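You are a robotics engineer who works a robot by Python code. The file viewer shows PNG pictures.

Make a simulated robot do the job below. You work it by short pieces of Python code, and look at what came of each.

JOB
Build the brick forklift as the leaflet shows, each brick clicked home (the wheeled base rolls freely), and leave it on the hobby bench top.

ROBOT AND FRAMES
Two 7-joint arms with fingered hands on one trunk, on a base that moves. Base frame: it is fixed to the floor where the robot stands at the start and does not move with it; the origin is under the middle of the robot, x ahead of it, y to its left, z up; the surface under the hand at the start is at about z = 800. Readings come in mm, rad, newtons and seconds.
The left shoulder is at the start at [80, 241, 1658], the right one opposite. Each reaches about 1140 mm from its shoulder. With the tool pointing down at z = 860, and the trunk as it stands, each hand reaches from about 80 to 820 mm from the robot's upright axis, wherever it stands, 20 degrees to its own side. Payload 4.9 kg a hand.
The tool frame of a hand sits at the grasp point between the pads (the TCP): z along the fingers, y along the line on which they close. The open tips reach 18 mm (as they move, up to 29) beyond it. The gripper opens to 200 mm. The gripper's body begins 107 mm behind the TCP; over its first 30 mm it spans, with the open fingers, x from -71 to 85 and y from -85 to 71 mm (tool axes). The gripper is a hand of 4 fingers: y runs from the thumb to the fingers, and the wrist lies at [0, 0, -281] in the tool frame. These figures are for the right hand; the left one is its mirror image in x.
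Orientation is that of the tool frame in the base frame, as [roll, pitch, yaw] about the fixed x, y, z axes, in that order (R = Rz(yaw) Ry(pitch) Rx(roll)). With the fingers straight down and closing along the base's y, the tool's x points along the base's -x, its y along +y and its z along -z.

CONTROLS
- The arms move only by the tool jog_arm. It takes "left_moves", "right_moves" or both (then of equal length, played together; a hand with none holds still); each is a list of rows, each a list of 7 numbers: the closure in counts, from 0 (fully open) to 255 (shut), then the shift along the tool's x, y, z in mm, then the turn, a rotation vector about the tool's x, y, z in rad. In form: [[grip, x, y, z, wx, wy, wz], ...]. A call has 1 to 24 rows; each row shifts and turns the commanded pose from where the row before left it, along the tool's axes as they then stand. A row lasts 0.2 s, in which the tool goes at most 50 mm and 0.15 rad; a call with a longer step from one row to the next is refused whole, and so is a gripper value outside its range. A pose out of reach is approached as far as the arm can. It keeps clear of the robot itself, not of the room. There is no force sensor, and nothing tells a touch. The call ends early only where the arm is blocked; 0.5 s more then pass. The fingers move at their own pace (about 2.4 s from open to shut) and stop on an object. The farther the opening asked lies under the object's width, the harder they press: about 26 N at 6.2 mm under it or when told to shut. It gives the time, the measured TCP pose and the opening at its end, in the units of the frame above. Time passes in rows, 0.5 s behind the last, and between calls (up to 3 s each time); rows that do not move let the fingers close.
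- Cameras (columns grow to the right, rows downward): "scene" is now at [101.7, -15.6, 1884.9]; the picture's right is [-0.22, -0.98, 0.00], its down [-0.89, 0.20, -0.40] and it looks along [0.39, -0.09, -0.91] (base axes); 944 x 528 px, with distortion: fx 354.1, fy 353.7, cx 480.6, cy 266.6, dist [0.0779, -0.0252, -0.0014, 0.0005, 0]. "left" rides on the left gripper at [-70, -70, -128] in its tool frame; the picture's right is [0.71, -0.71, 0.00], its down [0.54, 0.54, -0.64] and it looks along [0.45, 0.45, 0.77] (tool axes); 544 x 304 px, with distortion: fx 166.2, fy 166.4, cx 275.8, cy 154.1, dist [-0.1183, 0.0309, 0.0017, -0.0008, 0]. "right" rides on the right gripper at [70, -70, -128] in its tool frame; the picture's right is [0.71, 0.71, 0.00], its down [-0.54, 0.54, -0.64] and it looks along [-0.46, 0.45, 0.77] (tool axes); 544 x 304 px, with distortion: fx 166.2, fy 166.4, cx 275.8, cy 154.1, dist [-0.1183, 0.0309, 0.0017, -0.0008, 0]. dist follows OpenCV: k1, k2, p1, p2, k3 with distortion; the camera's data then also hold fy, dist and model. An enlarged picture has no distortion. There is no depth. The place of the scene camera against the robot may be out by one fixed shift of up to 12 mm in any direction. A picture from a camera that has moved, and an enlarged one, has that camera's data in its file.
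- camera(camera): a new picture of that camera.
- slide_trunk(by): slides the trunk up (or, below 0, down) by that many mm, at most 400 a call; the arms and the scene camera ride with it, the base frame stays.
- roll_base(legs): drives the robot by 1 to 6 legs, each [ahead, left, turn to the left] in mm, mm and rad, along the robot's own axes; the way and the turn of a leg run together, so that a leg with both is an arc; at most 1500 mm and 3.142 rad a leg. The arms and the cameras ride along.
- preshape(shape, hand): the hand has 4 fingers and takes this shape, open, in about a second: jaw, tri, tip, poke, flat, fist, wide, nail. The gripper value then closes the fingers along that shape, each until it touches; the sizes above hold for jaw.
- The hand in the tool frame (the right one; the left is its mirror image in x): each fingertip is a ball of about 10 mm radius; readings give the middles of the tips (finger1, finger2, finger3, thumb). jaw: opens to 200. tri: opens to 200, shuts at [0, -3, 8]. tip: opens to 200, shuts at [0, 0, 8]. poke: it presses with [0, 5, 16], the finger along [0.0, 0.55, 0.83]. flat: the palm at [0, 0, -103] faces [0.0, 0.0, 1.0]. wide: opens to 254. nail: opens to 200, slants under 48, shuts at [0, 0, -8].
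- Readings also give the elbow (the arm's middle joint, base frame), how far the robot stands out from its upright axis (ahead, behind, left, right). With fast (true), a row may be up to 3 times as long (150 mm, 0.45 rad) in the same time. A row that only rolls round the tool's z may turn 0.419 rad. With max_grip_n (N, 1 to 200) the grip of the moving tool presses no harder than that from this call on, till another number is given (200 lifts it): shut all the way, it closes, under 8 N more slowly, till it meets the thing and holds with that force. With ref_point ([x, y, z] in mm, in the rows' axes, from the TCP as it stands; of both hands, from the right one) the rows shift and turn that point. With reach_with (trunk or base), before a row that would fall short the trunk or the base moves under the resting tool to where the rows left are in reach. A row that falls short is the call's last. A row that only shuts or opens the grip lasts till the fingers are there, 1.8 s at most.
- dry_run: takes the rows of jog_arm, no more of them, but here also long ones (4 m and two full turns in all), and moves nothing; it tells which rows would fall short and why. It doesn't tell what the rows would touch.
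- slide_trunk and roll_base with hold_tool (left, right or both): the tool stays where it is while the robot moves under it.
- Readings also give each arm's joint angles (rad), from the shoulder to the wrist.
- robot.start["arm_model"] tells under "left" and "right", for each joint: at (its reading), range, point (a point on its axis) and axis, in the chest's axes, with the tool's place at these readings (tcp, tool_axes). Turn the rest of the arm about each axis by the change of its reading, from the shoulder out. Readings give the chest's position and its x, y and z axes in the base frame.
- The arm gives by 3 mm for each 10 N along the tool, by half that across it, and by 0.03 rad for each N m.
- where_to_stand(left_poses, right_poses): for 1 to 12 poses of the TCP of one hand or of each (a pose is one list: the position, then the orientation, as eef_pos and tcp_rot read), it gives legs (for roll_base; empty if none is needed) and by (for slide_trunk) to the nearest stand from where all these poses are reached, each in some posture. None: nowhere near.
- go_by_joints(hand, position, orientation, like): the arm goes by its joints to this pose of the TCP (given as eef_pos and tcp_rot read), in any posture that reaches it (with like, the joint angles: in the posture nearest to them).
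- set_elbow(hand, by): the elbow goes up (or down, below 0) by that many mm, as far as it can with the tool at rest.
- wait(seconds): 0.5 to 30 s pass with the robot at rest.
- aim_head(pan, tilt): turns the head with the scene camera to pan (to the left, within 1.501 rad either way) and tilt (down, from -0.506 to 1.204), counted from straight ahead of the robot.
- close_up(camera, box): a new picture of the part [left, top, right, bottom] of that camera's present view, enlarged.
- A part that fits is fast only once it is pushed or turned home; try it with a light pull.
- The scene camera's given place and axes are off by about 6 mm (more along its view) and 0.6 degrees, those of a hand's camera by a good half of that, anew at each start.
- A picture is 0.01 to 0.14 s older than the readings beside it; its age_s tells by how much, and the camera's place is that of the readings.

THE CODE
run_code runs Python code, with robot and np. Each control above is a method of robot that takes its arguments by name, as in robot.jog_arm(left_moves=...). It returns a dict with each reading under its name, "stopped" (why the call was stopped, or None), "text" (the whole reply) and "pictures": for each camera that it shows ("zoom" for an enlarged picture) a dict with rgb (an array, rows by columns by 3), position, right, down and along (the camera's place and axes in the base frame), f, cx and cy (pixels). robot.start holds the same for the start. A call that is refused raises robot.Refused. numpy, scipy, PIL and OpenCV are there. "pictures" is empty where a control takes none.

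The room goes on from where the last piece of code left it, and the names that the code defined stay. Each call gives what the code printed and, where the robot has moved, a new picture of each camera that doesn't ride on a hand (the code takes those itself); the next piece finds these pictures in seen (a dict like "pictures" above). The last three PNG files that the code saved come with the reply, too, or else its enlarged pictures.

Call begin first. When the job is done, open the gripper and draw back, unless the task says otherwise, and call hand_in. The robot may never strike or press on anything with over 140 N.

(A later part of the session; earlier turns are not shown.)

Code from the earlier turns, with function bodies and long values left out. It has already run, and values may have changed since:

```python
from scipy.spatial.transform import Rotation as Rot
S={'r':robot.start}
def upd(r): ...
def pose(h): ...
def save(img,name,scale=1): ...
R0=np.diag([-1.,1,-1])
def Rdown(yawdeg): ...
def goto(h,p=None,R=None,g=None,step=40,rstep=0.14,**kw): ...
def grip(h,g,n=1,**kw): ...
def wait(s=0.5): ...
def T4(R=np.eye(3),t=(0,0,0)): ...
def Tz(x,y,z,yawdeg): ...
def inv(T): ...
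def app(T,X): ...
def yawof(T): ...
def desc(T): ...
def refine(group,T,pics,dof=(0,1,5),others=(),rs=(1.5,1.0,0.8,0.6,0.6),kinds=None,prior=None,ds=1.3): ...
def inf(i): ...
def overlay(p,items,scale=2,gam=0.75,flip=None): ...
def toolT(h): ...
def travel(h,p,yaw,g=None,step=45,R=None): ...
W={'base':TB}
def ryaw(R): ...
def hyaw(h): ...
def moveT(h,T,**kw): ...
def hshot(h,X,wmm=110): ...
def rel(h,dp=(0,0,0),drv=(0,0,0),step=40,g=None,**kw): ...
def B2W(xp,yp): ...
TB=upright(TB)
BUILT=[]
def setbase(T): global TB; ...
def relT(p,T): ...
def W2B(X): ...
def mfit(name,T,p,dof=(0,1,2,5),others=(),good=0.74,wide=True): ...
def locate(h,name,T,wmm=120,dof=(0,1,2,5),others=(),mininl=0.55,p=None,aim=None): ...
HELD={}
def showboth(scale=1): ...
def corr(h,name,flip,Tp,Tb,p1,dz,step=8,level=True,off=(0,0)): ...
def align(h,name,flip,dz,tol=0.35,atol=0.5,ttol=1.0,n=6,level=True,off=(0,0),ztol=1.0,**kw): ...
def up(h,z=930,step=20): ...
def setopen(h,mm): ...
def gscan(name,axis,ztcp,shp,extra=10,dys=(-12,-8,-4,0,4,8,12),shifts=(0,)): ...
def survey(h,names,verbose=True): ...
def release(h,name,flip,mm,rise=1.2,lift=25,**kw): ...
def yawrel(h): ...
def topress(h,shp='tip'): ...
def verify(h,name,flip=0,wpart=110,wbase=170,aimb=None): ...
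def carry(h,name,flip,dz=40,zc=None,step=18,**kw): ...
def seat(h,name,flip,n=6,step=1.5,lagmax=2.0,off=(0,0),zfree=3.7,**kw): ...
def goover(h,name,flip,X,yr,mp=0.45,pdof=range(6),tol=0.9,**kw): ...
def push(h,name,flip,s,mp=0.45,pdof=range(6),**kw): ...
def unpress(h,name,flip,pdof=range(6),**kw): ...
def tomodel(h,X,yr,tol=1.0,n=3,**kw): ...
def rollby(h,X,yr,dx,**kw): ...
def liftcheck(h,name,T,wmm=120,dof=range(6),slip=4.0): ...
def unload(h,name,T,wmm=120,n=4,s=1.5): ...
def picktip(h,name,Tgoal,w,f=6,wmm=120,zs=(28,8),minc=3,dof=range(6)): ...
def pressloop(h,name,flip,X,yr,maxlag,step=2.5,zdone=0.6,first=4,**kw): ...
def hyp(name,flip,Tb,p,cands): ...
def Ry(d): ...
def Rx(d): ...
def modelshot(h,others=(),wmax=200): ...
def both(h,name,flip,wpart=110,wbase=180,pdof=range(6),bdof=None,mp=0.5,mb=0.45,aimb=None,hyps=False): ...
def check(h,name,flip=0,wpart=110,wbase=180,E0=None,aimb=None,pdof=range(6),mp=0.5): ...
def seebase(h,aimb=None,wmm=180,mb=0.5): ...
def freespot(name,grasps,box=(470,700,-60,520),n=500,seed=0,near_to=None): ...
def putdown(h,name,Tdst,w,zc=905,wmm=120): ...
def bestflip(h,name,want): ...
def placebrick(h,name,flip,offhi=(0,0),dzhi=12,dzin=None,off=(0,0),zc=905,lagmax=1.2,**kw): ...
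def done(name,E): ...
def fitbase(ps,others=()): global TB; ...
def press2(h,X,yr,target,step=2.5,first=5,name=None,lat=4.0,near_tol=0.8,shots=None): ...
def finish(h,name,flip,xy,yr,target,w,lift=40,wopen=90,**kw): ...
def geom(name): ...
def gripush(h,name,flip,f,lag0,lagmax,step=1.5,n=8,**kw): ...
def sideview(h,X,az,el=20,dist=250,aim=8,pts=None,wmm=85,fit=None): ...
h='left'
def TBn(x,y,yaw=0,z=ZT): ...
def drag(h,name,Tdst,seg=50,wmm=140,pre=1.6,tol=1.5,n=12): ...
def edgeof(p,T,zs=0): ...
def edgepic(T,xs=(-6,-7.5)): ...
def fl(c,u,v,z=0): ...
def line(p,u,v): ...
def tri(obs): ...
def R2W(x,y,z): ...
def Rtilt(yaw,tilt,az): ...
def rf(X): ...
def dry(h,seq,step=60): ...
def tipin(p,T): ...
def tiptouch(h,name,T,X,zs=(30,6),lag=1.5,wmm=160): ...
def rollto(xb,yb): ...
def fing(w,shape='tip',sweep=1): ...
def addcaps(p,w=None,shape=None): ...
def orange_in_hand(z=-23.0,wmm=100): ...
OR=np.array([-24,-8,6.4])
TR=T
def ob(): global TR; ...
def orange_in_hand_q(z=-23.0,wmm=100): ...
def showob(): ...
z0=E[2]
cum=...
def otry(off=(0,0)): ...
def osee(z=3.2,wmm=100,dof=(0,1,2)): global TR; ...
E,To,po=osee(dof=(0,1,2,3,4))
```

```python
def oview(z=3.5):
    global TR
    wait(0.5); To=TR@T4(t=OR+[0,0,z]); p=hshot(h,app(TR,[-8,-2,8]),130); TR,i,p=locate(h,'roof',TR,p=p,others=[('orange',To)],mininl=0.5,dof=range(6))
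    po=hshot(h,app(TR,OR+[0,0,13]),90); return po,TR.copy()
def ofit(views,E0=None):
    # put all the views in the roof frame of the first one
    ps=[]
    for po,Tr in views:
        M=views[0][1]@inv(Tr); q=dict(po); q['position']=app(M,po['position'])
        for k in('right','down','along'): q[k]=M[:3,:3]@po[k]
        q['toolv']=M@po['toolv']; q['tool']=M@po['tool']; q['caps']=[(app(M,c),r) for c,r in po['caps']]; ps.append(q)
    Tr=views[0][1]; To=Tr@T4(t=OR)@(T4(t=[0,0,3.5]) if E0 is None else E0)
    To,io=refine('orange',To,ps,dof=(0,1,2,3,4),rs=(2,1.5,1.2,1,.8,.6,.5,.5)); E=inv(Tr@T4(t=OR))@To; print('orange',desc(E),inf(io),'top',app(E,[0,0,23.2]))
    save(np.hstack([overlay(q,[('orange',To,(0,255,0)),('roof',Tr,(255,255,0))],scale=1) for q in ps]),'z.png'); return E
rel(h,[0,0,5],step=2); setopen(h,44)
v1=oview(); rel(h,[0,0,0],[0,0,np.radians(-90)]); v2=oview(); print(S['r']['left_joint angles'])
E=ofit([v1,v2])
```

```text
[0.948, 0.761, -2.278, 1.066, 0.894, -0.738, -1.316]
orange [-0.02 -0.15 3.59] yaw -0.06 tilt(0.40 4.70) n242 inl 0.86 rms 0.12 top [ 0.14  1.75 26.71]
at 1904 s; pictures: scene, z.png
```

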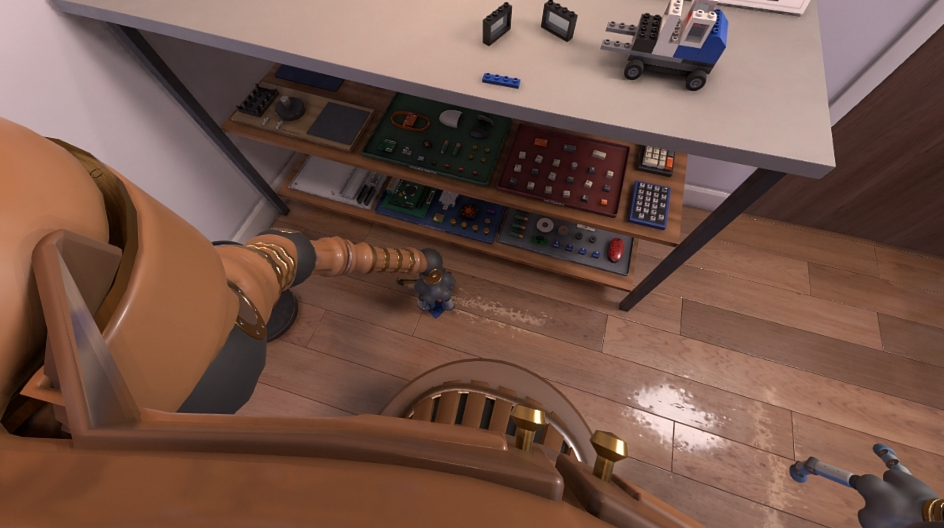

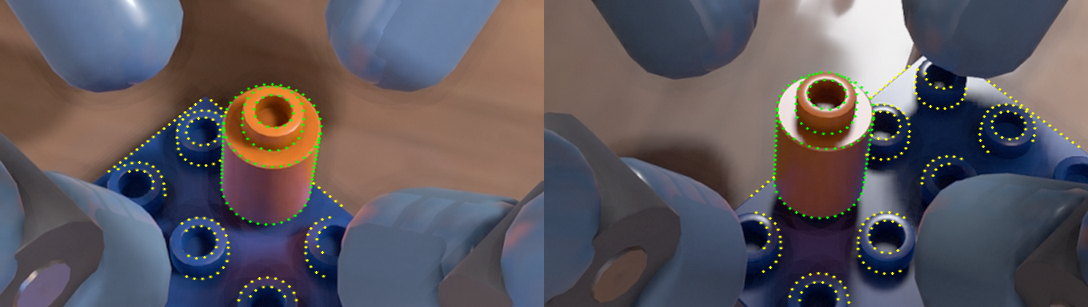

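```python
def toolto(X,yr,tol=0.5,n=4,step=5):
    global TR
    for k in range(n+1):
        wait(0.5); p=hshot(h,app(TR,[-4,0,8]),140); TR,i,p=locate(h,'roof',Tz(*TR[:3,3],yawof(TR)),p=p,others=[('orange',TR@T4(t=OR+[0,0,3]))],mininl=0.5)
        Tt=TR@T4(Rdown(yr),OR+X); dp=Tt[:3,3]-p['toolv'][:3,3]; drv=Rot.from_matrix(Tt[:3,:3]@p['toolv'][:3,:3].T).as_rotvec()
        if np.abs(dp).max()<tol or k==n: break
        rel(h,dp,drv,step=step)
    t=app(inv(TR),p['toolv'][:3,3])-OR; print('  tool',t); return t
rel(h,[0,0,0],[0,0,np.radians(90)])
toolto(np.array([1.0,-1.0,26.0]),90)
setopen(h,24); grip(h,255,3,max_grip_n=4); wait(1.5); wait(1); print(S['r'][h+'_fingertips'])
HELD[h]=T4(R0)@T4(t=[0.5,1.0,-22.5]); E,p=ob()
setopen(h,26); E,To,po=osee(dof=(0,1,2,3,4)); print('top',app(E,[0,0,23.2]))
```

```text
tool [ 1.11 -0.72 25.64]
[[-16.7, 0.1, 8.0], [-0.3, 15.3, 8.5], [15.7, -0.1, 8.3], [0.4, -15.6, 7.5]]
  E [-2.41 -0.84  2.52] roof [304.86 143.73   0.49] 138.0 n586 inl 0.80 rms 0.12 in hand [  0.11   1.97 -22.5 ] 9.6
orange [0.15 -0.16 3.43] yaw -0.11 tilt(-0.05 4.46) n98 inl 0.87 rms 0.11 roof n525 inl 0.81 rms 0.11 tool [-0.65 -1.   25.42]
top [ 0.13  1.64 26.56]
at 1919 s; pictures: scene, z.png
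```

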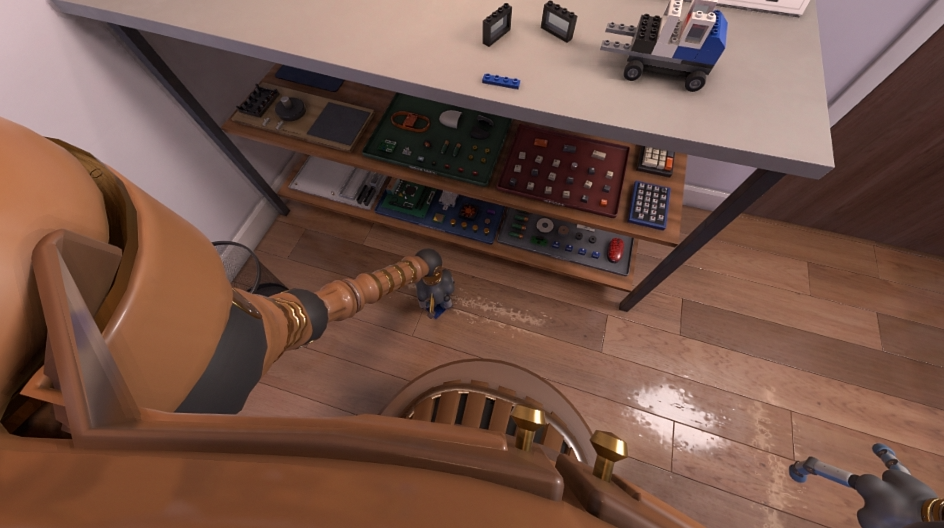

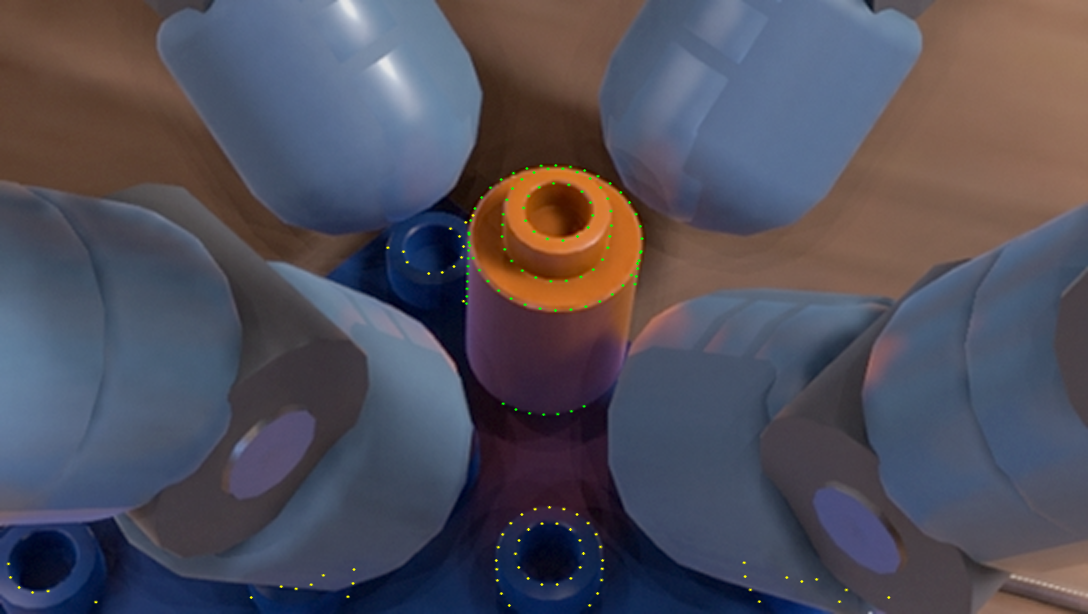

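```python
toolto(np.array([1.0,0.3,27.3]),90,tol=0.7)
grip(h,255,3,max_grip_n=14); wait(1.5); wait(1); print(S['r'][h+'_fingertips'])
HELD[h]=T4(R0)@T4(t=[0.5,1.0,-23.8]); E,p=ob(); z0=E[2]; cum=0
for k in range(8):
    s=1.5; rel(h,[0,0,-s]); cum+=s; E,p=ob(); lag=E[2]-z0+cum; print('     lag %.1f'%lag,S['r'][h+'_fingertips'][1])
    if lag>5.5 or E[2]<-1.5: break
S['lag']=lag; showob()
```

```text
tool [ 1.04 -0.09 27.07]
[[-13.8, -0.5, 7.8], [-0.2, 14.5, 7.0], [14.8, 0.2, 7.5], [-0.7, -13.9, 7.1]]
  E [-0.8   0.31  2.12] roof [305.49 144.21   2.06] 139.1 n560 inl 0.82 rms 0.12 in hand [ -0.42   0.43 -23.8 ] 12.1
  E [-0.92  0.27  1.72] roof [304.25 144.38   0.76] 139.0 n563 inl 0.82 rms 0.11 in hand [ -0.42   0.52 -23.8 ] 12.1
     lag 1.1 [-0.2, 14.5, 7.0]
  E [-1.07  0.02  1.33] roof [304.32 144.39   0.75] 139.0 n566 inl 0.83 rms 0.11 in hand [ -0.56   0.6  -23.8 ] 12.2
     lag 2.2 [-0.2, 14.5, 7.0]
  E [-0.74 -0.05  0.32] roof [304.65 144.2    0.66] 139.0 n557 inl 0.82 rms 0.12 in hand [ -0.62   0.6  -23.8 ] 12.2
     lag 2.7 [-0.2, 14.5, 7.0]
  E [-1.02 -0.11 -0.81] roof [304.33 143.61   0.26] 139.0 n546 inl 0.83 rms 0.11 in hand [ -0.59   0.61 -23.8 ] 12.2
     lag 3.1 [-0.2, 14.5, 7.0]
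  E [-1.19 -0.23 -1.37] roof [304.33 143.6    0.26] 139.0 n549 inl 0.82 rms 0.11 in hand [ -0.89   0.72 -23.8 ] 12.2
     lag 4.0 [-0.2, 14.5, 7.0]
  E [-1.33 -0.36 -1.54] roof [305.65 144.08  -0.41] 139.0 n551 inl 0.84 rms 0.11 in hand [ -0.97   0.72 -23.8 ] 12.3
     lag 5.3 [-0.2, 14.5, 7.0]
at 1931 s; pictures: scene, z.png
```

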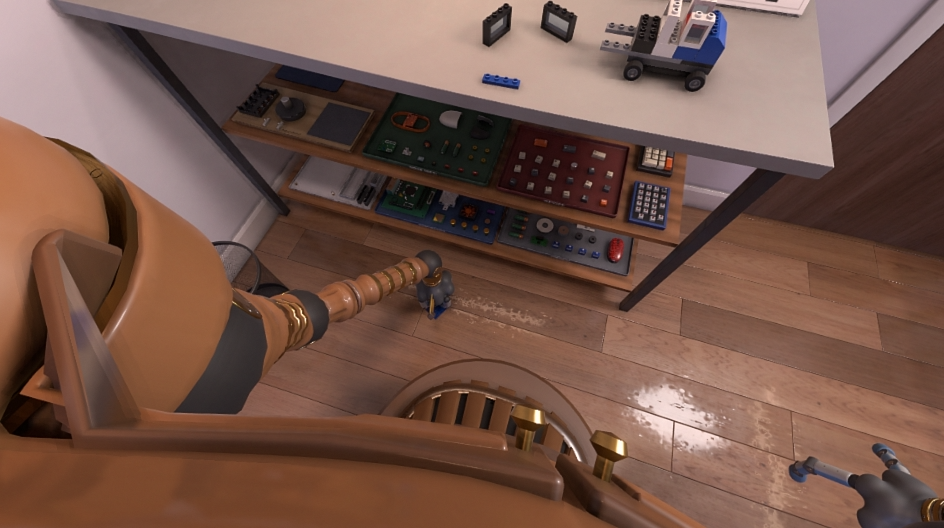

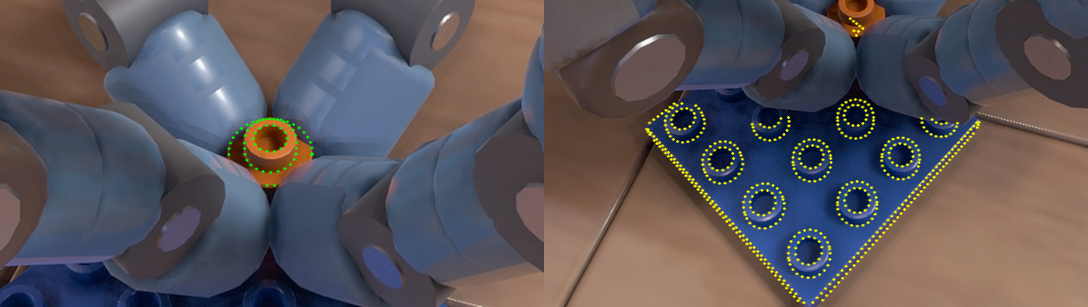

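```python
rel(h,[0,0,5.0],step=2); setopen(h,30); rel(h,[0,0,6],step=2); setopen(h,44)
v1=oview(0); rel(h,[0,0,0],[0,0,np.radians(-90)]); v2=oview(0)
E=ofit([v1,v2],np.eye(4)); rel(h,[0,0,0],[0,0,np.radians(90)])
```

```text
orange [-0.08 -0.15 0.12] yaw 0.01 tilt(-0.47 2.02) n244 inl 0.86 rms 0.14 top [-0.27  0.67 23.31]
at 1942 s; pictures: scene, z.png
```

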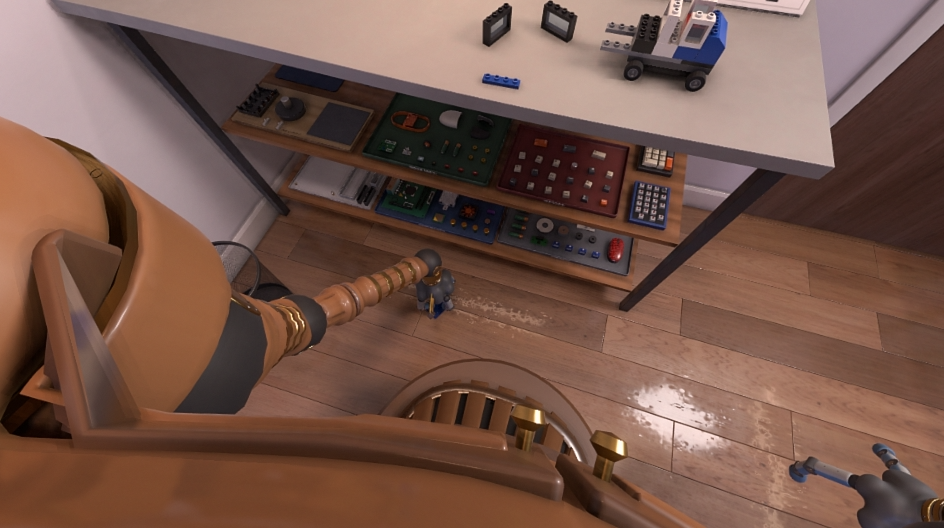

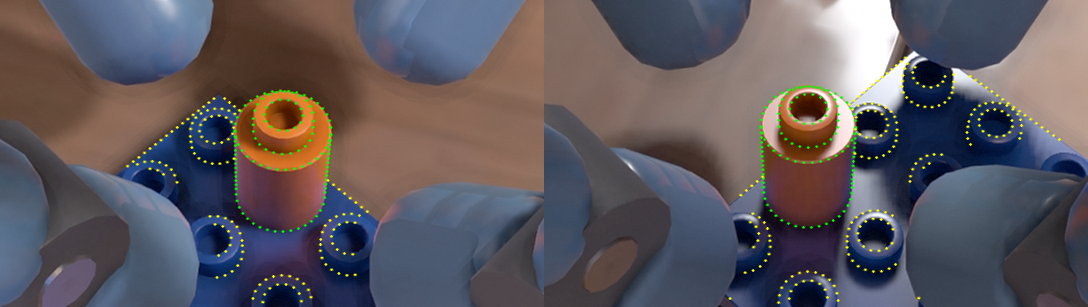

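```python
rel(h,[0,0,22],step=8); grip(h,255,2,max_grip_n=20); wait(1.5); print(S['r'][h+'_fingertips'])
t0=toolto(np.array([0,-0.8,46.0]),90,tol=0.6); cum=0
for k in range(9):
    s=4 if k==0 else 1.5; rel(h,[0,0,-s],step=1.6); cum+=s; t=toolto(np.zeros(3),90,n=0); lag=t[2]-t0[2]+cum; print('    lag %.1f'%lag,S['r'][h+'_opening'])
    if lag>5 or t[2]<34: break
rel(h,[0,0,lag+4],step=2); setopen(h,44); toolto(np.array([0,0,33.]),90,tol=2)
v1=oview(0); rel(h,[0,0,0],[0,0,np.radians(-90)]); v2=oview(0)
E=ofit([v1,v2],np.eye(4)); rel(h,[0,0,0],[0,0,np.radians(90)])
```

```text
[[-8.5, 1.2, 8.9], [0.0, 9.2, 9.1], [10.1, -0.5, 9.1], [0.1, -8.9, 8.4]]
  tool [ 0.04 -0.03 46.23]
  tool [-0.2  -0.1  41.67]
    lag -0.6 0.0
  tool [-0.32 -0.03 40.31]
    lag -0.4 0.0
  tool [-0.43  0.01 39.43]
    lag 0.2 0.0
  tool [-0.31 -0.48 38.34]
    lag 0.6 0.0
  tool [-0.62 -0.58 38.03]
    lag 1.8 0.0
  tool [-0.43 -0.47 37.73]
    lag 3.0 0.0
  tool [-0.56 -0.49 37.4 ]
    lag 4.2 0.0
  tool [-0.67 -0.39 36.99]
    lag 5.3 0.0
  tool [-0.51  0.03 33.41]
orange [-0.08 -0.09 -0.01] yaw -0.00 tilt(-0.05 -0.22) n244 inl 0.82 rms 0.14 top [-0.1  -0.18 23.19]
at 1969 s; pictures: scene, z.png
```

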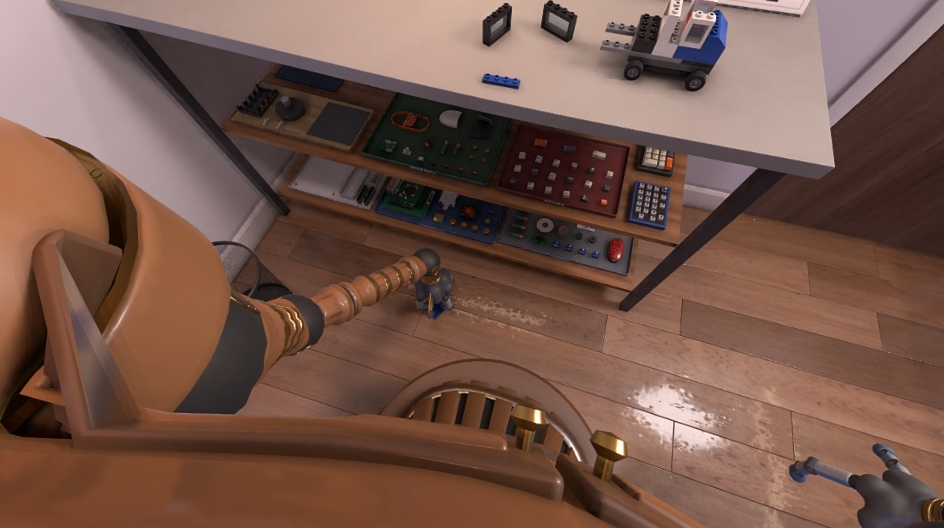

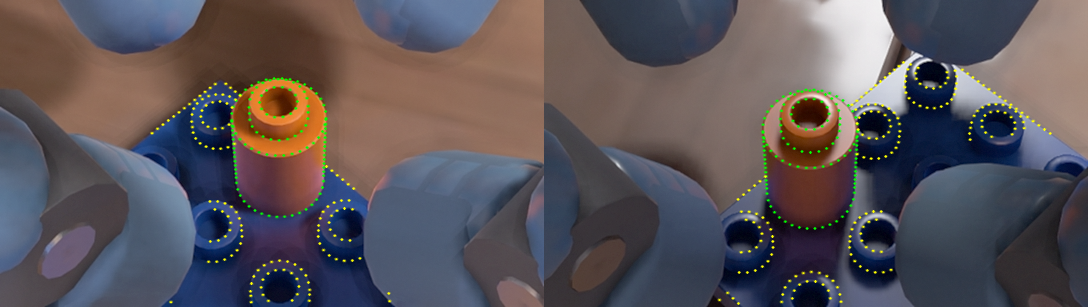

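```python
setopen(h,26); toolto(np.array([0.3,0,24.3]),90,tol=0.7)
grip(h,255,3,max_grip_n=8); wait(1.5); wait(1); print(S['r'][h+'_fingertips'])
name='roof'
def roofheld():
    T=toolT(h)@HELD[h]; p=hshot(h,app(T,[4,4,6]),140); T=p['toolv']@HELD[h]; T,i,p=locate(h,'roof',T,p=p,dof=range(6),others=[('orange',T@T4(t=OR))],mininl=0.5)
    HELD[h]=inv(p['toolv'])@T; print('  roof',desc(relT(p,T)),inf(i),'z %.1f'%T[2,3],S['r'][h+'_opening']); S['last']=(p,'roof',T); return T,p
HELD[h]=inv(toolT(h))@TR; roofheld()
rel(h,[0,0,6],step=2); wait(1); roofheld(); rel(h,[0,0,10],step=3)
for k in range(3): wait(3); T,p=roofheld()
save(overlay(p,[('roof',T,(0,255,0))],scale=1),'z.png')
```

```text
tool [ 0.3  -0.03 24.53]
[[-14.7, -0.5, 8.1], [-0.3, 15.7, 8.0], [15.0, -0.1, 8.1], [-0.4, -14.4, 7.7]]
  roof [8.25 -23.40 -30.70] yaw -90.14 tilt(0.17 -1.17) n564 inl 0.78 rms 0.14 z 1.1 9.7
  roof [8.70 -23.44 -30.66] yaw -90.18 tilt(-0.91 -0.68) n567 inl 0.82 rms 0.11 z 6.9 9.2
  roof [8.60 -23.43 -30.80] yaw -90.10 tilt(-0.38 -0.53) n570 inl 0.84 rms 0.10 z 17.1 9.1
  roof [8.54 -23.74 -30.67] yaw -90.28 tilt(-0.43 -0.09) n570 inl 0.83 rms 0.10 z 17.2 9.3
  roof [8.30 -23.58 -31.14] yaw -89.97 tilt(0.49 -1.31) n572 inl 0.81 rms 0.11 z 16.7 9.5
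at 1990 s; pictures: scene, z.png
```

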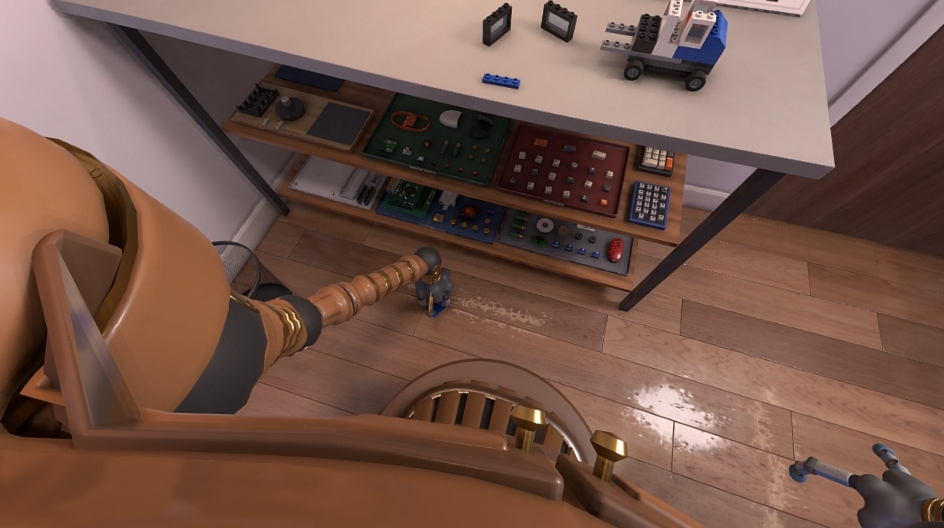

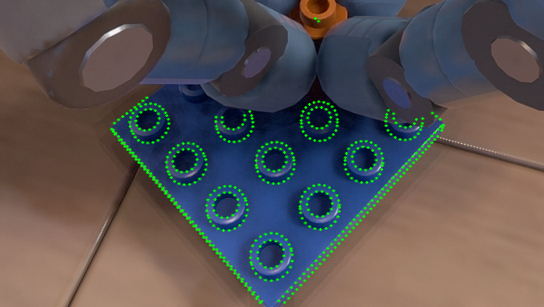

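```python
Rc=Rdown(hyaw(h))
goto(h,pose(h)[0]+[0,0,60],Rc,step=10); goto(h,R2W(450,370,400),Rc,step=18); wait(0.5); roofheld(); print(S['r']['left_joint angles'])
rollto(-290,-100); roofheld()
r=upd(robot.slide_trunk(by=400)); print(r['stopped']); roofheld()
r=upd(robot.slide_trunk(by=200)); print(r['stopped'],r['chest position'],pose(h)[0]); roofheld()
rollto(0,0); upd(robot.aim_head(pan=0,tilt=1.1)); T,p=roofheld(); print(S['r']['left_joint angles'],S['r']['left_elbow'],W2B(pose('right')[0]))
save(overlay(p,[('roof',T,(0,255,0))],scale=1),'z.png')
```

```text
roof [8.20 -23.59 -30.97] yaw -90.22 tilt(0.20 -0.93) n569 inl 0.79 rms 0.12 z 370.8 9.4
[1.634, 0.918, -2.009, 2.121, 0.799, -1.6, 0.141]
None [-289.51 -104.03    0.  ] -0.242
  roof [8.15 -23.39 -30.84] yaw -90.39 tilt(0.38 -2.00) n567 inl 0.80 rms 0.13 z 370.0 9.4
None
  roof [8.68 -23.52 -30.82] yaw -89.63 tilt(-1.17 -0.80) n567 inl 0.83 rms 0.11 z 770.0 9.4
None [-301.7, -31.5, 1582.5] [ 223.9  219.  1000.9]
  roof [8.64 -23.67 -30.84] yaw -90.38 tilt(-1.00 -0.62) n572 inl 0.84 rms 0.10 z 970.3 9.3
None [1.7  3.93 0.  ] -0.242
  roof [8.36 -23.32 -30.80] yaw -90.31 tilt(0.06 -1.52) n566 inl 0.75 rms 0.13 z 971.3 10.0
[1.634, 0.918, -2.009, 2.122, 0.799, -1.602, 0.141] [236.7, 547.3, 1296.8] [ 208.28 -618.66 1005.9 ]
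at 2011 s; pictures: scene, z.png
```

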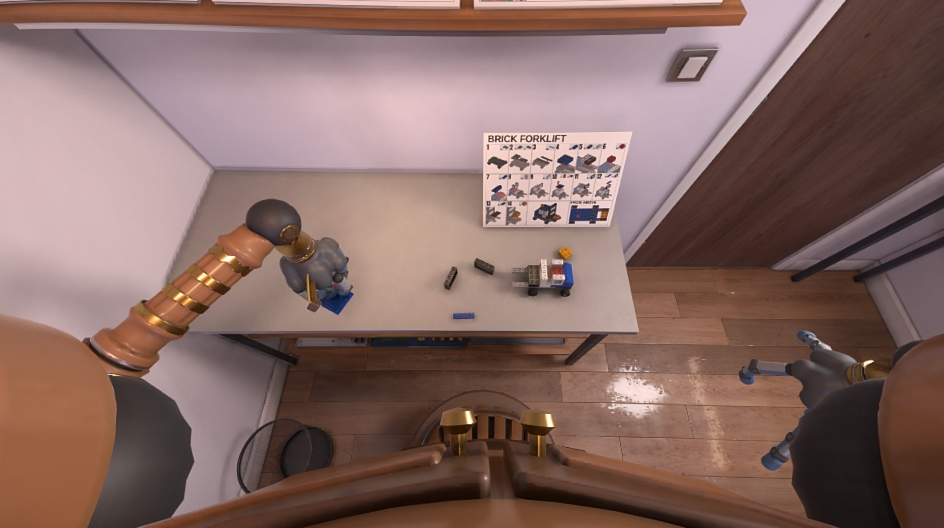

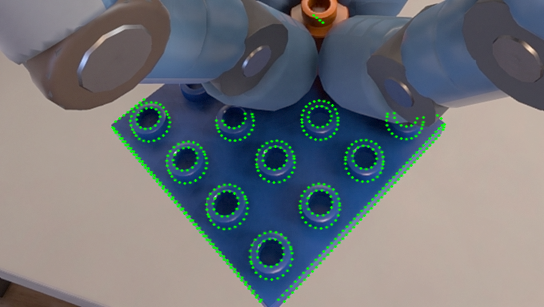

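```python
W['orange']=TR@T4(t=OR); W['roof']=TR.copy()
X=B2W(540,150); travel(h,[X[0],X[1],1000],-160,step=18); upd(robot.set_elbow(hand='left',by=200)); print(S['r']['left_joint angles'],S['r']['left_elbow']); roofheld()
flip=0; KW=dict(wpart=140)
E,Tp,Tb,p1=carry(h,name,flip,zc=975,**KW); showboth()
```

```text
[0.737, 1.363, -2.142, 1.948, 1.124, -1.138, 0.393] [533.9, 390.6, 1466.6]
  roof [8.36 -23.33 -30.75] yaw -90.48 tilt(0.22 -1.46) n567 inl 0.81 rms 0.12 z 967.7 9.6
clear at slot [(9.1, 'wwinB'), (12.4, 'wwinA'), (22.7, 'wwin4'), (27.9, 'slope')] yaw 165.92664702450432
q [-0.12, 1.236, -1.892, 1.281, 1.323, -1.203, -0.066]
  slot [0.37 2.26 47.49] yaw 0.18 tilt(-0.26 -0.55) | p 547 0.82 | b 2978 0.59 [486.8 -321.2 831.3] 75.5 | hz -30.89 o 9.6
at 2022 s; pictures: scene, z.png
```

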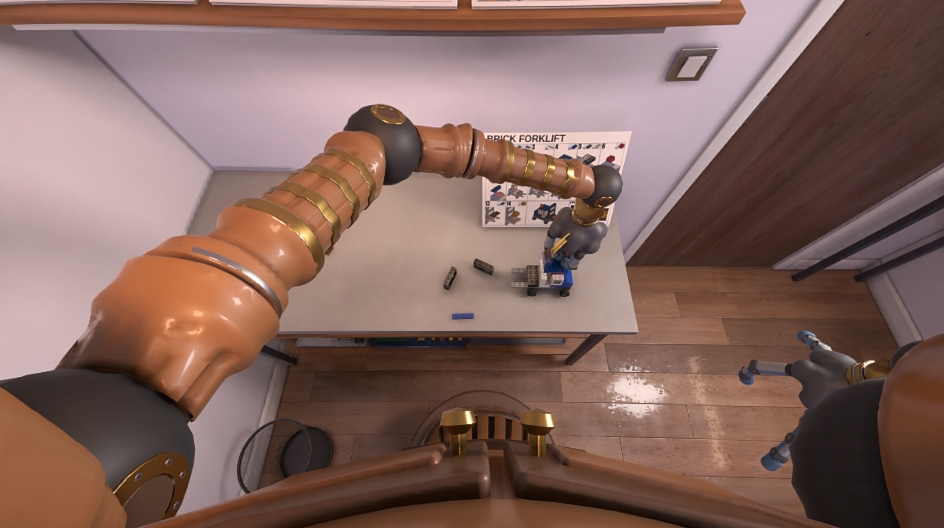

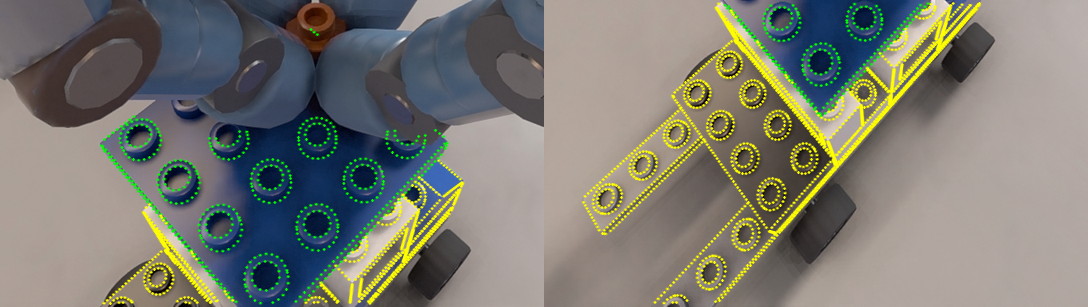

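```python
corr(h,name,flip,Tp,Tb,p1,14,step=6)
E,Tp,Tb,p1=align(h,name,flip,12,tol=1.0,atol=0.6,ttol=1.5,n=2,ztol=2,**KW)
S['E']=align(h,name,flip,6,n=5,tol=0.45,atol=0.5,ttol=1.3,**KW)
E,Tp,Tb,p1=seat(h,name,flip,n=4,lagmax=1.0,**KW); showboth()
```

```text
slot [0.64 0.41 14.05] yaw -0.42 tilt(-0.57 -0.17) | p 547 0.85 | b 2987 0.62 [486.9 -321.8 832.4] 75.4 | hz -31.04 o 9.6
  slot [-0.31 -0.65 11.70] yaw 0.01 tilt(0.37 0.29) | p 549 0.83 | b 2979 0.64 [487.2 -320.8 832.1] 75.6 | hz -31.25 o 9.0
  slot [-0.30 -0.63 11.72] yaw 0.01 tilt(0.36 0.27) | p 549 0.84 | b 2979 0.64 [487.2 -320.8 832.1] 75.6 | hz -31.25 o 9.1
  slot [-0.35 0.67 6.27] yaw 0.31 tilt(0.52 -0.31) | p 548 0.82 | b 3011 0.65 [488.6 -321.5 832.5] 75.5 | hz -31.06 o 9.1
  slot [-0.29 -0.03 6.65] yaw -0.45 tilt(-0.02 0.07) | p 548 0.84 | b 3004 0.64 [486.6 -321.8 833.5] 75.5 | hz -31.07 o 9.1
  slot [0.10 -0.25 4.35] yaw -0.41 tilt(-0.38 -0.05) | p 549 0.84 | b 3035 0.64 [486.3 -322.8 831.2] 75.5 | hz -31.18 o 9.1
      lag -0.7
  slot [0.18 0.23 3.85] yaw -0.29 tilt(-0.63 -0.14) | p 548 0.80 | b 3026 0.65 [486.2 -322.6 831.4] 75.6 | hz -30.96 o 9.0
      lag 0.1
  slot [0.08 0.08 3.54] yaw -0.19 tilt(-1.45 -0.56) | p 549 0.82 | b 3032 0.64 [487.1 -323.1 832.7] 75.5 | hz -30.56 o 9.1
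      lag 0.8
  slot [0.07 0.08 3.47] yaw -0.23 tilt(-1.82 -0.68) | p 548 0.83 | b 3035 0.64 [487.0 -323.5 832.7] 75.5 | hz -30.33 o 9.1
      lag 2.0
at 2034 s; pictures: scene, z.png
```

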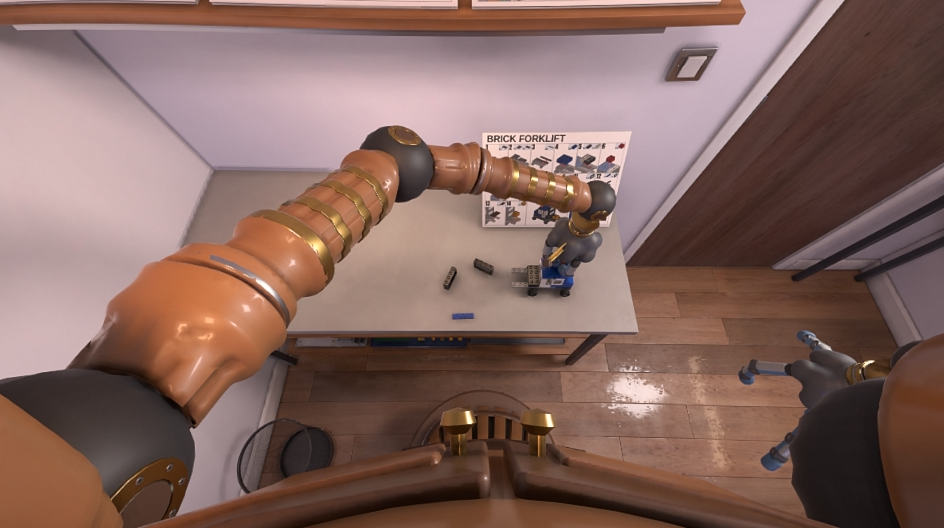

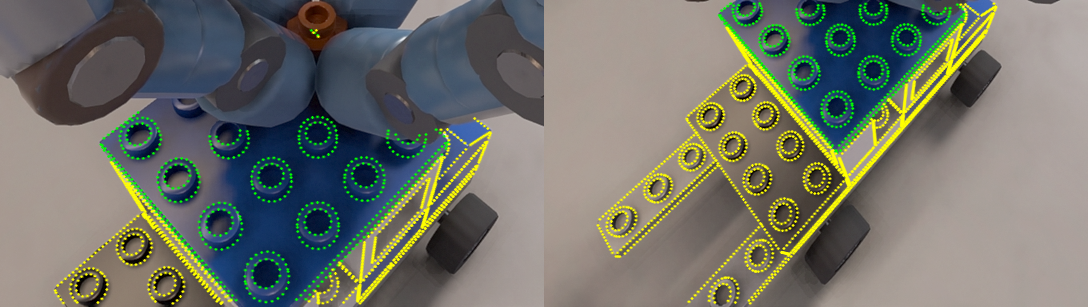

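```python
E=release(h,name,flip,44,rise=1.6,lift=40,**KW)[0]; showboth()
```

```text
slot [0.18 0.21 3.66] yaw -0.18 tilt(-1.75 -0.56) | p 749 0.78 | b 3003 0.63 [487.7 -320.0 832.3] 75.6 | hz -69.18 o 45.5
at 2040 s; pictures: scene, z.png
```

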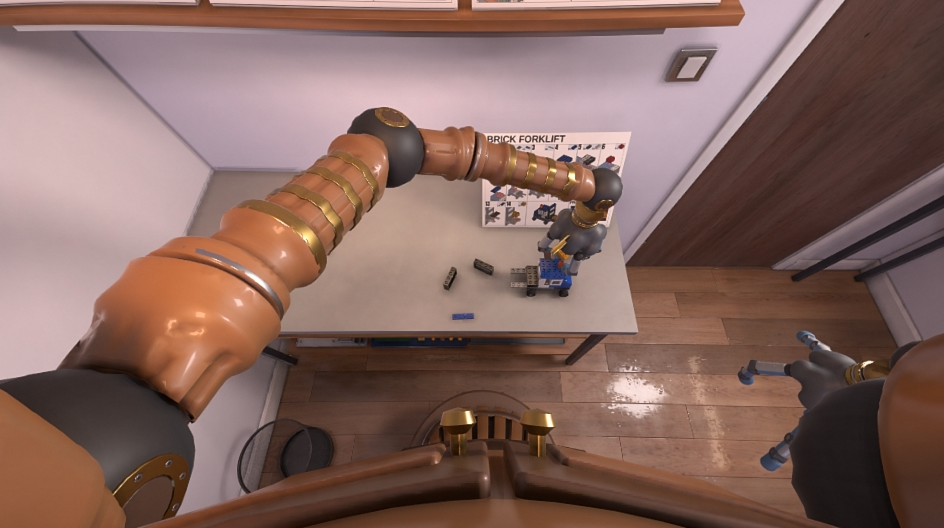

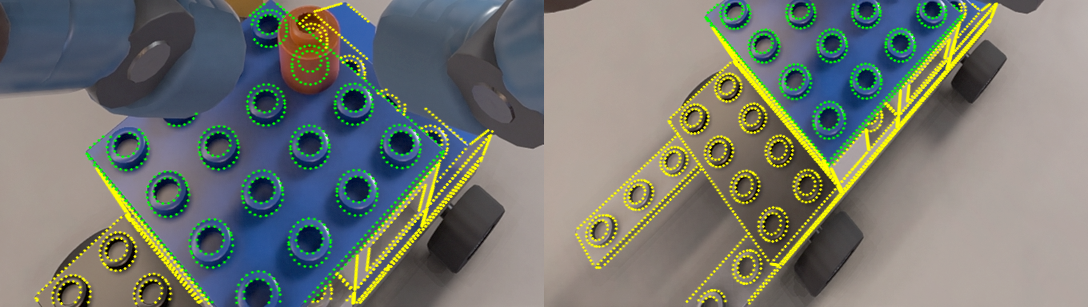

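```python
up(h,990); topress(h)
moveT(h,TB@T4(Rdown(0),[16,0,125]))
press2(h,[16,0,64+4+10.4+22],0,9.5,step=2,first=5,name=name,lat=5)
S['E']=check(h,name,flip,E0=T4(t=[0,0,1]),**KW)
press2(h,[1,0,64+2+10.4+22],0,13,step=2.5,first=6,name=name,lat=5)
up(h,975); setopen(h,100); moveT(h,TB@T4(Rdown(90),[0,0,125])); E=verify(h,name,flip,**KW)
```

```text
press from [ 16.38  -0.41 100.56] (16.2 -0.2 z96.91 lag1.3 0.71) (16.2 -0.7 z95.91 lag2.4 0.65) (16.5 -1.0 z95.94 lag4.4 0.65) (16.7 -1.0 z95.11 lag5.5 0.69) (16.9 -1.1 z93.90 lag6.3 0.68) (17.0 -1.3 z93.61 lag8.0 0.69) (17.0 -1.4 z93.28 lag9.7 0.68)
  slot [-0.09 -0.08 2.00] yaw -0.07 tilt(2.83 0.01) | p 432 0.86 | b 2908 0.64 [488.6 -321.6 832.4] 75.6 | hz -45.59 o 0.2
  press from [ 0.65  0.26 98.55] (1.3 -0.4 z94.72 lag2.2 0.62) (1.3 -0.6 z94.53 lag4.5 0.63) (1.8 -2.0 z93.60 lag6.0 0.63) (1.8 -2.1 z93.41 lag8.4 0.62) (1.4 -2.1 z92.28 lag9.7 0.62) (1.4 -2.2 z91.91 lag11.9 0.63)
  slot [-0.17 -0.09 -0.42] yaw -0.11 tilt(0.00 -0.10) | p 904 0.82 | b 3018 0.68 [486.6 -319.2 832.1] 75.6 | hz -60.35 o 99.7
VERIFY roof [0.00 0.04 0.17] yaw -0.10 tilt(0.29 0.01) corner heights [0.34 0.33 0.02 0.01] n1427 inl 0.82 rms 0.11 n3012 inl 0.69 rms 0.13
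at 2089 s; pictures: scene, z.png
```

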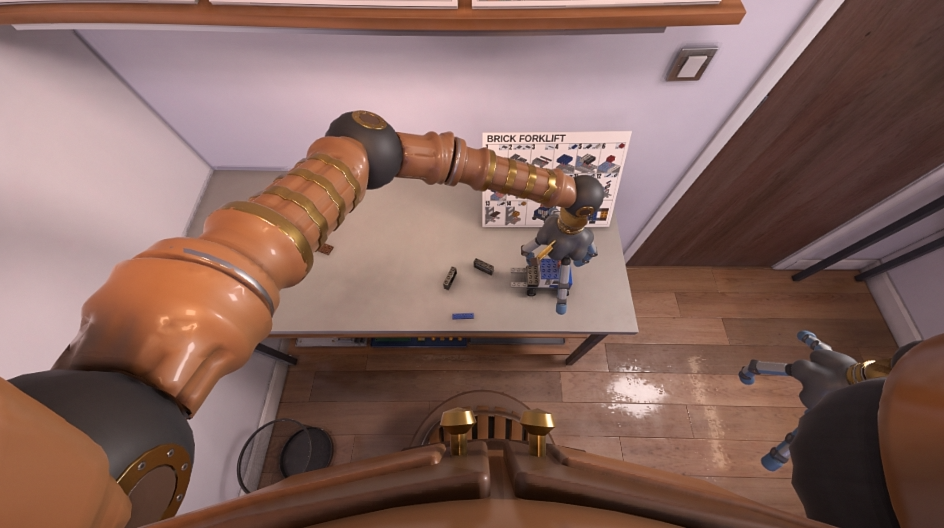

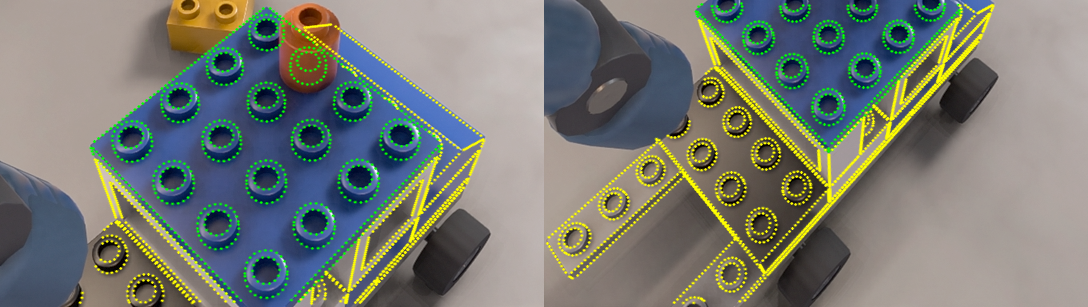

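```python
BUILT+=['roof','orange']; setbase(TB)
ps=sideview(h,[0,32,60],yawof(TB)-90,el=14,dist=265,aim=10,pts=[[0,32,66]],wmm=105)
save(overlay(ps[0],[],scale=3,gam=0.8),'z.png')
```

```text
[(40.1, 'slope'), (45.9, 'roof')] 842.6170978601739
at 2097 s; pictures: scene, z.png
```

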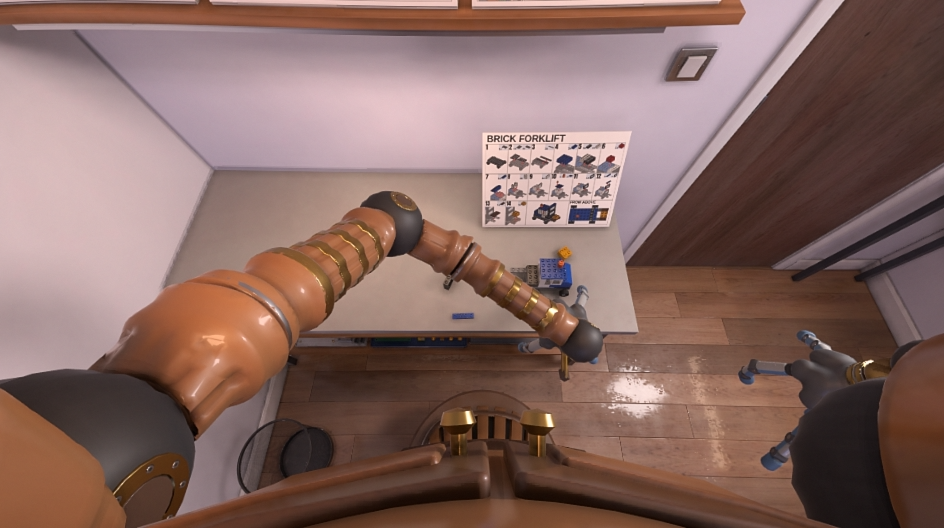

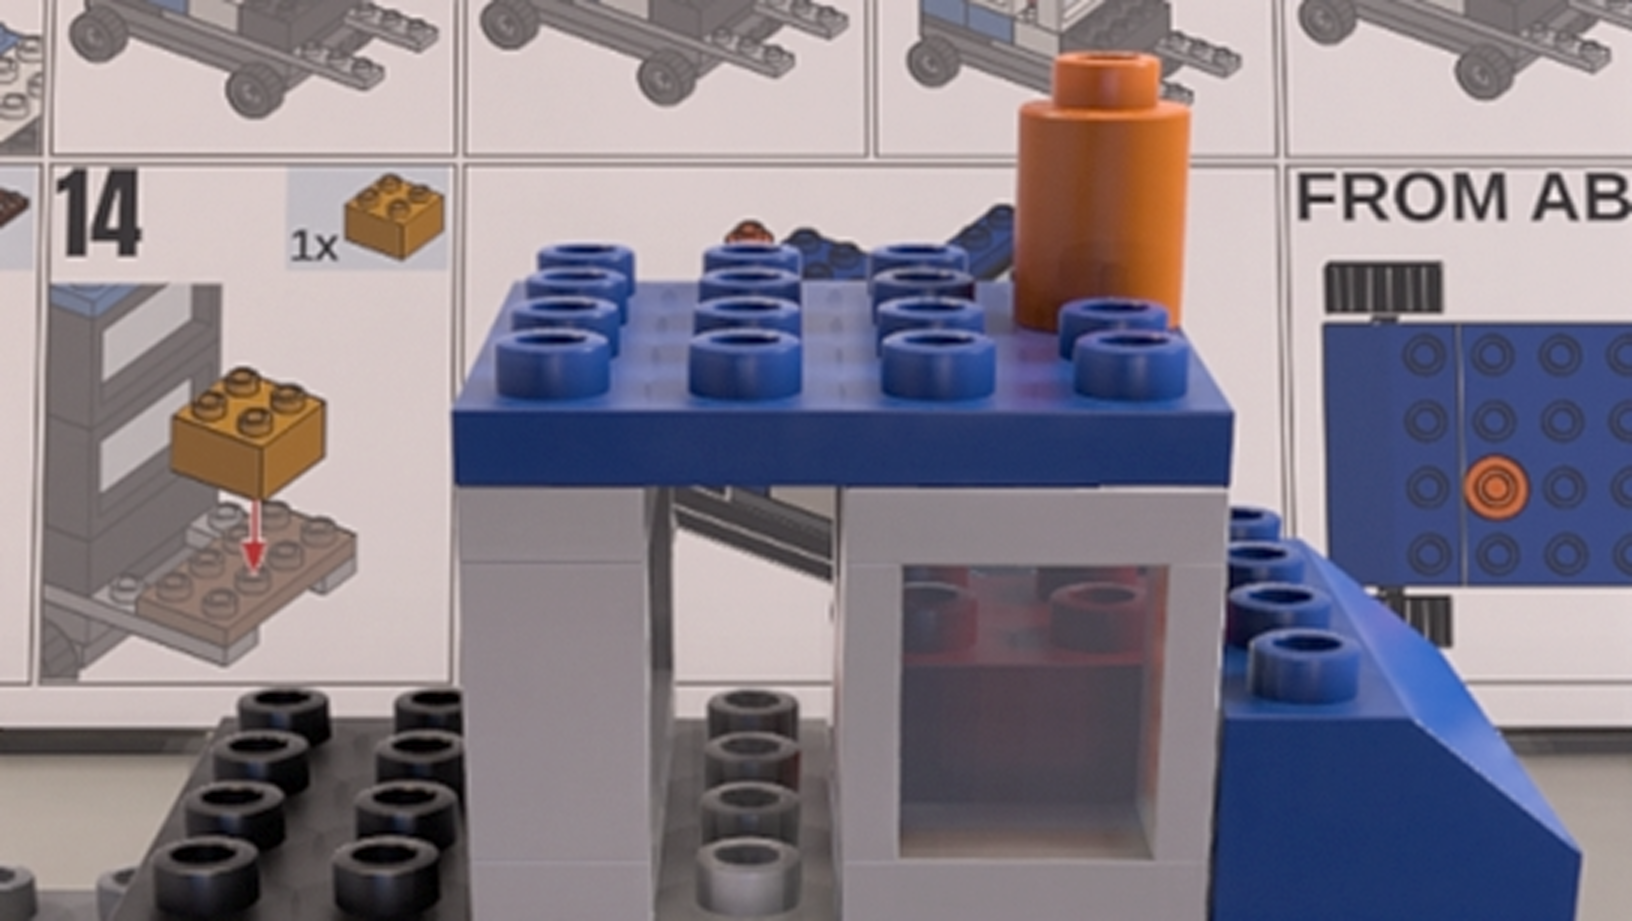

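```python
up(h,985); name='bwin1'
X=B2W(480,120); travel(h,[X[0],X[1],980],-150); wait(0.5); survey(h,['bwin1','bwin2','blue14'])
gscan('bwin1','y',43,'tip',extra=12,dys=(-8,-4,0,4,8)); gscan('bwin2','y',43,'tip',extra=12,dys=(-8,-4,0,4,8))
for k in ('bwin1','bwin2'):
    for dy in (0,180): print(k,dy,ryaw((W[k]@T4(Rdown(dy)))[:3,:3]))
print(S['r']['left_joint angles'],S['r']['left_elbow'])
```

```text
bwin1 [563.48 -33.64 799.70] yaw 53.73 tilt(0.00 0.00) n530 inl 0.86 rms 0.11 [1.86 0.27] ok
bwin2 [577.29 -143.36 799.70] yaw -41.47 tilt(0.00 0.00) n486 inl 0.74 rms 0.15 [-0.52 -0.16] ok
blue14 [440.24 -46.50 799.70] yaw -11.60 tilt(0.00 0.00) n340 inl 0.85 rms 0.10 [1.89 0.12] ok
bwin1 y shift 0 -8:29 bwin2 | -4:33 bwin2 | 0:37 bwin2 | 4:37 greyL | 8:34 greyL
bwin2 y shift 0 -8:20 greyR | -4:17 greyR | 0:14 greyR | 4:13 greyR | 8:11 greyR
bwin1 0 53.7344186629571
bwin1 180 -126.26558133704292
bwin2 0 -41.467723449921024
bwin2 180 138.53227655007896
[0.661, 1.351, -2.227, 2.026, 1.037, -1.119, 0.763] [542.6, 361.0, 1459.3]
at 2101 s; pictures: scene, 3761_zoom.png, 3762_zoom.png, 3763_zoom.png
```

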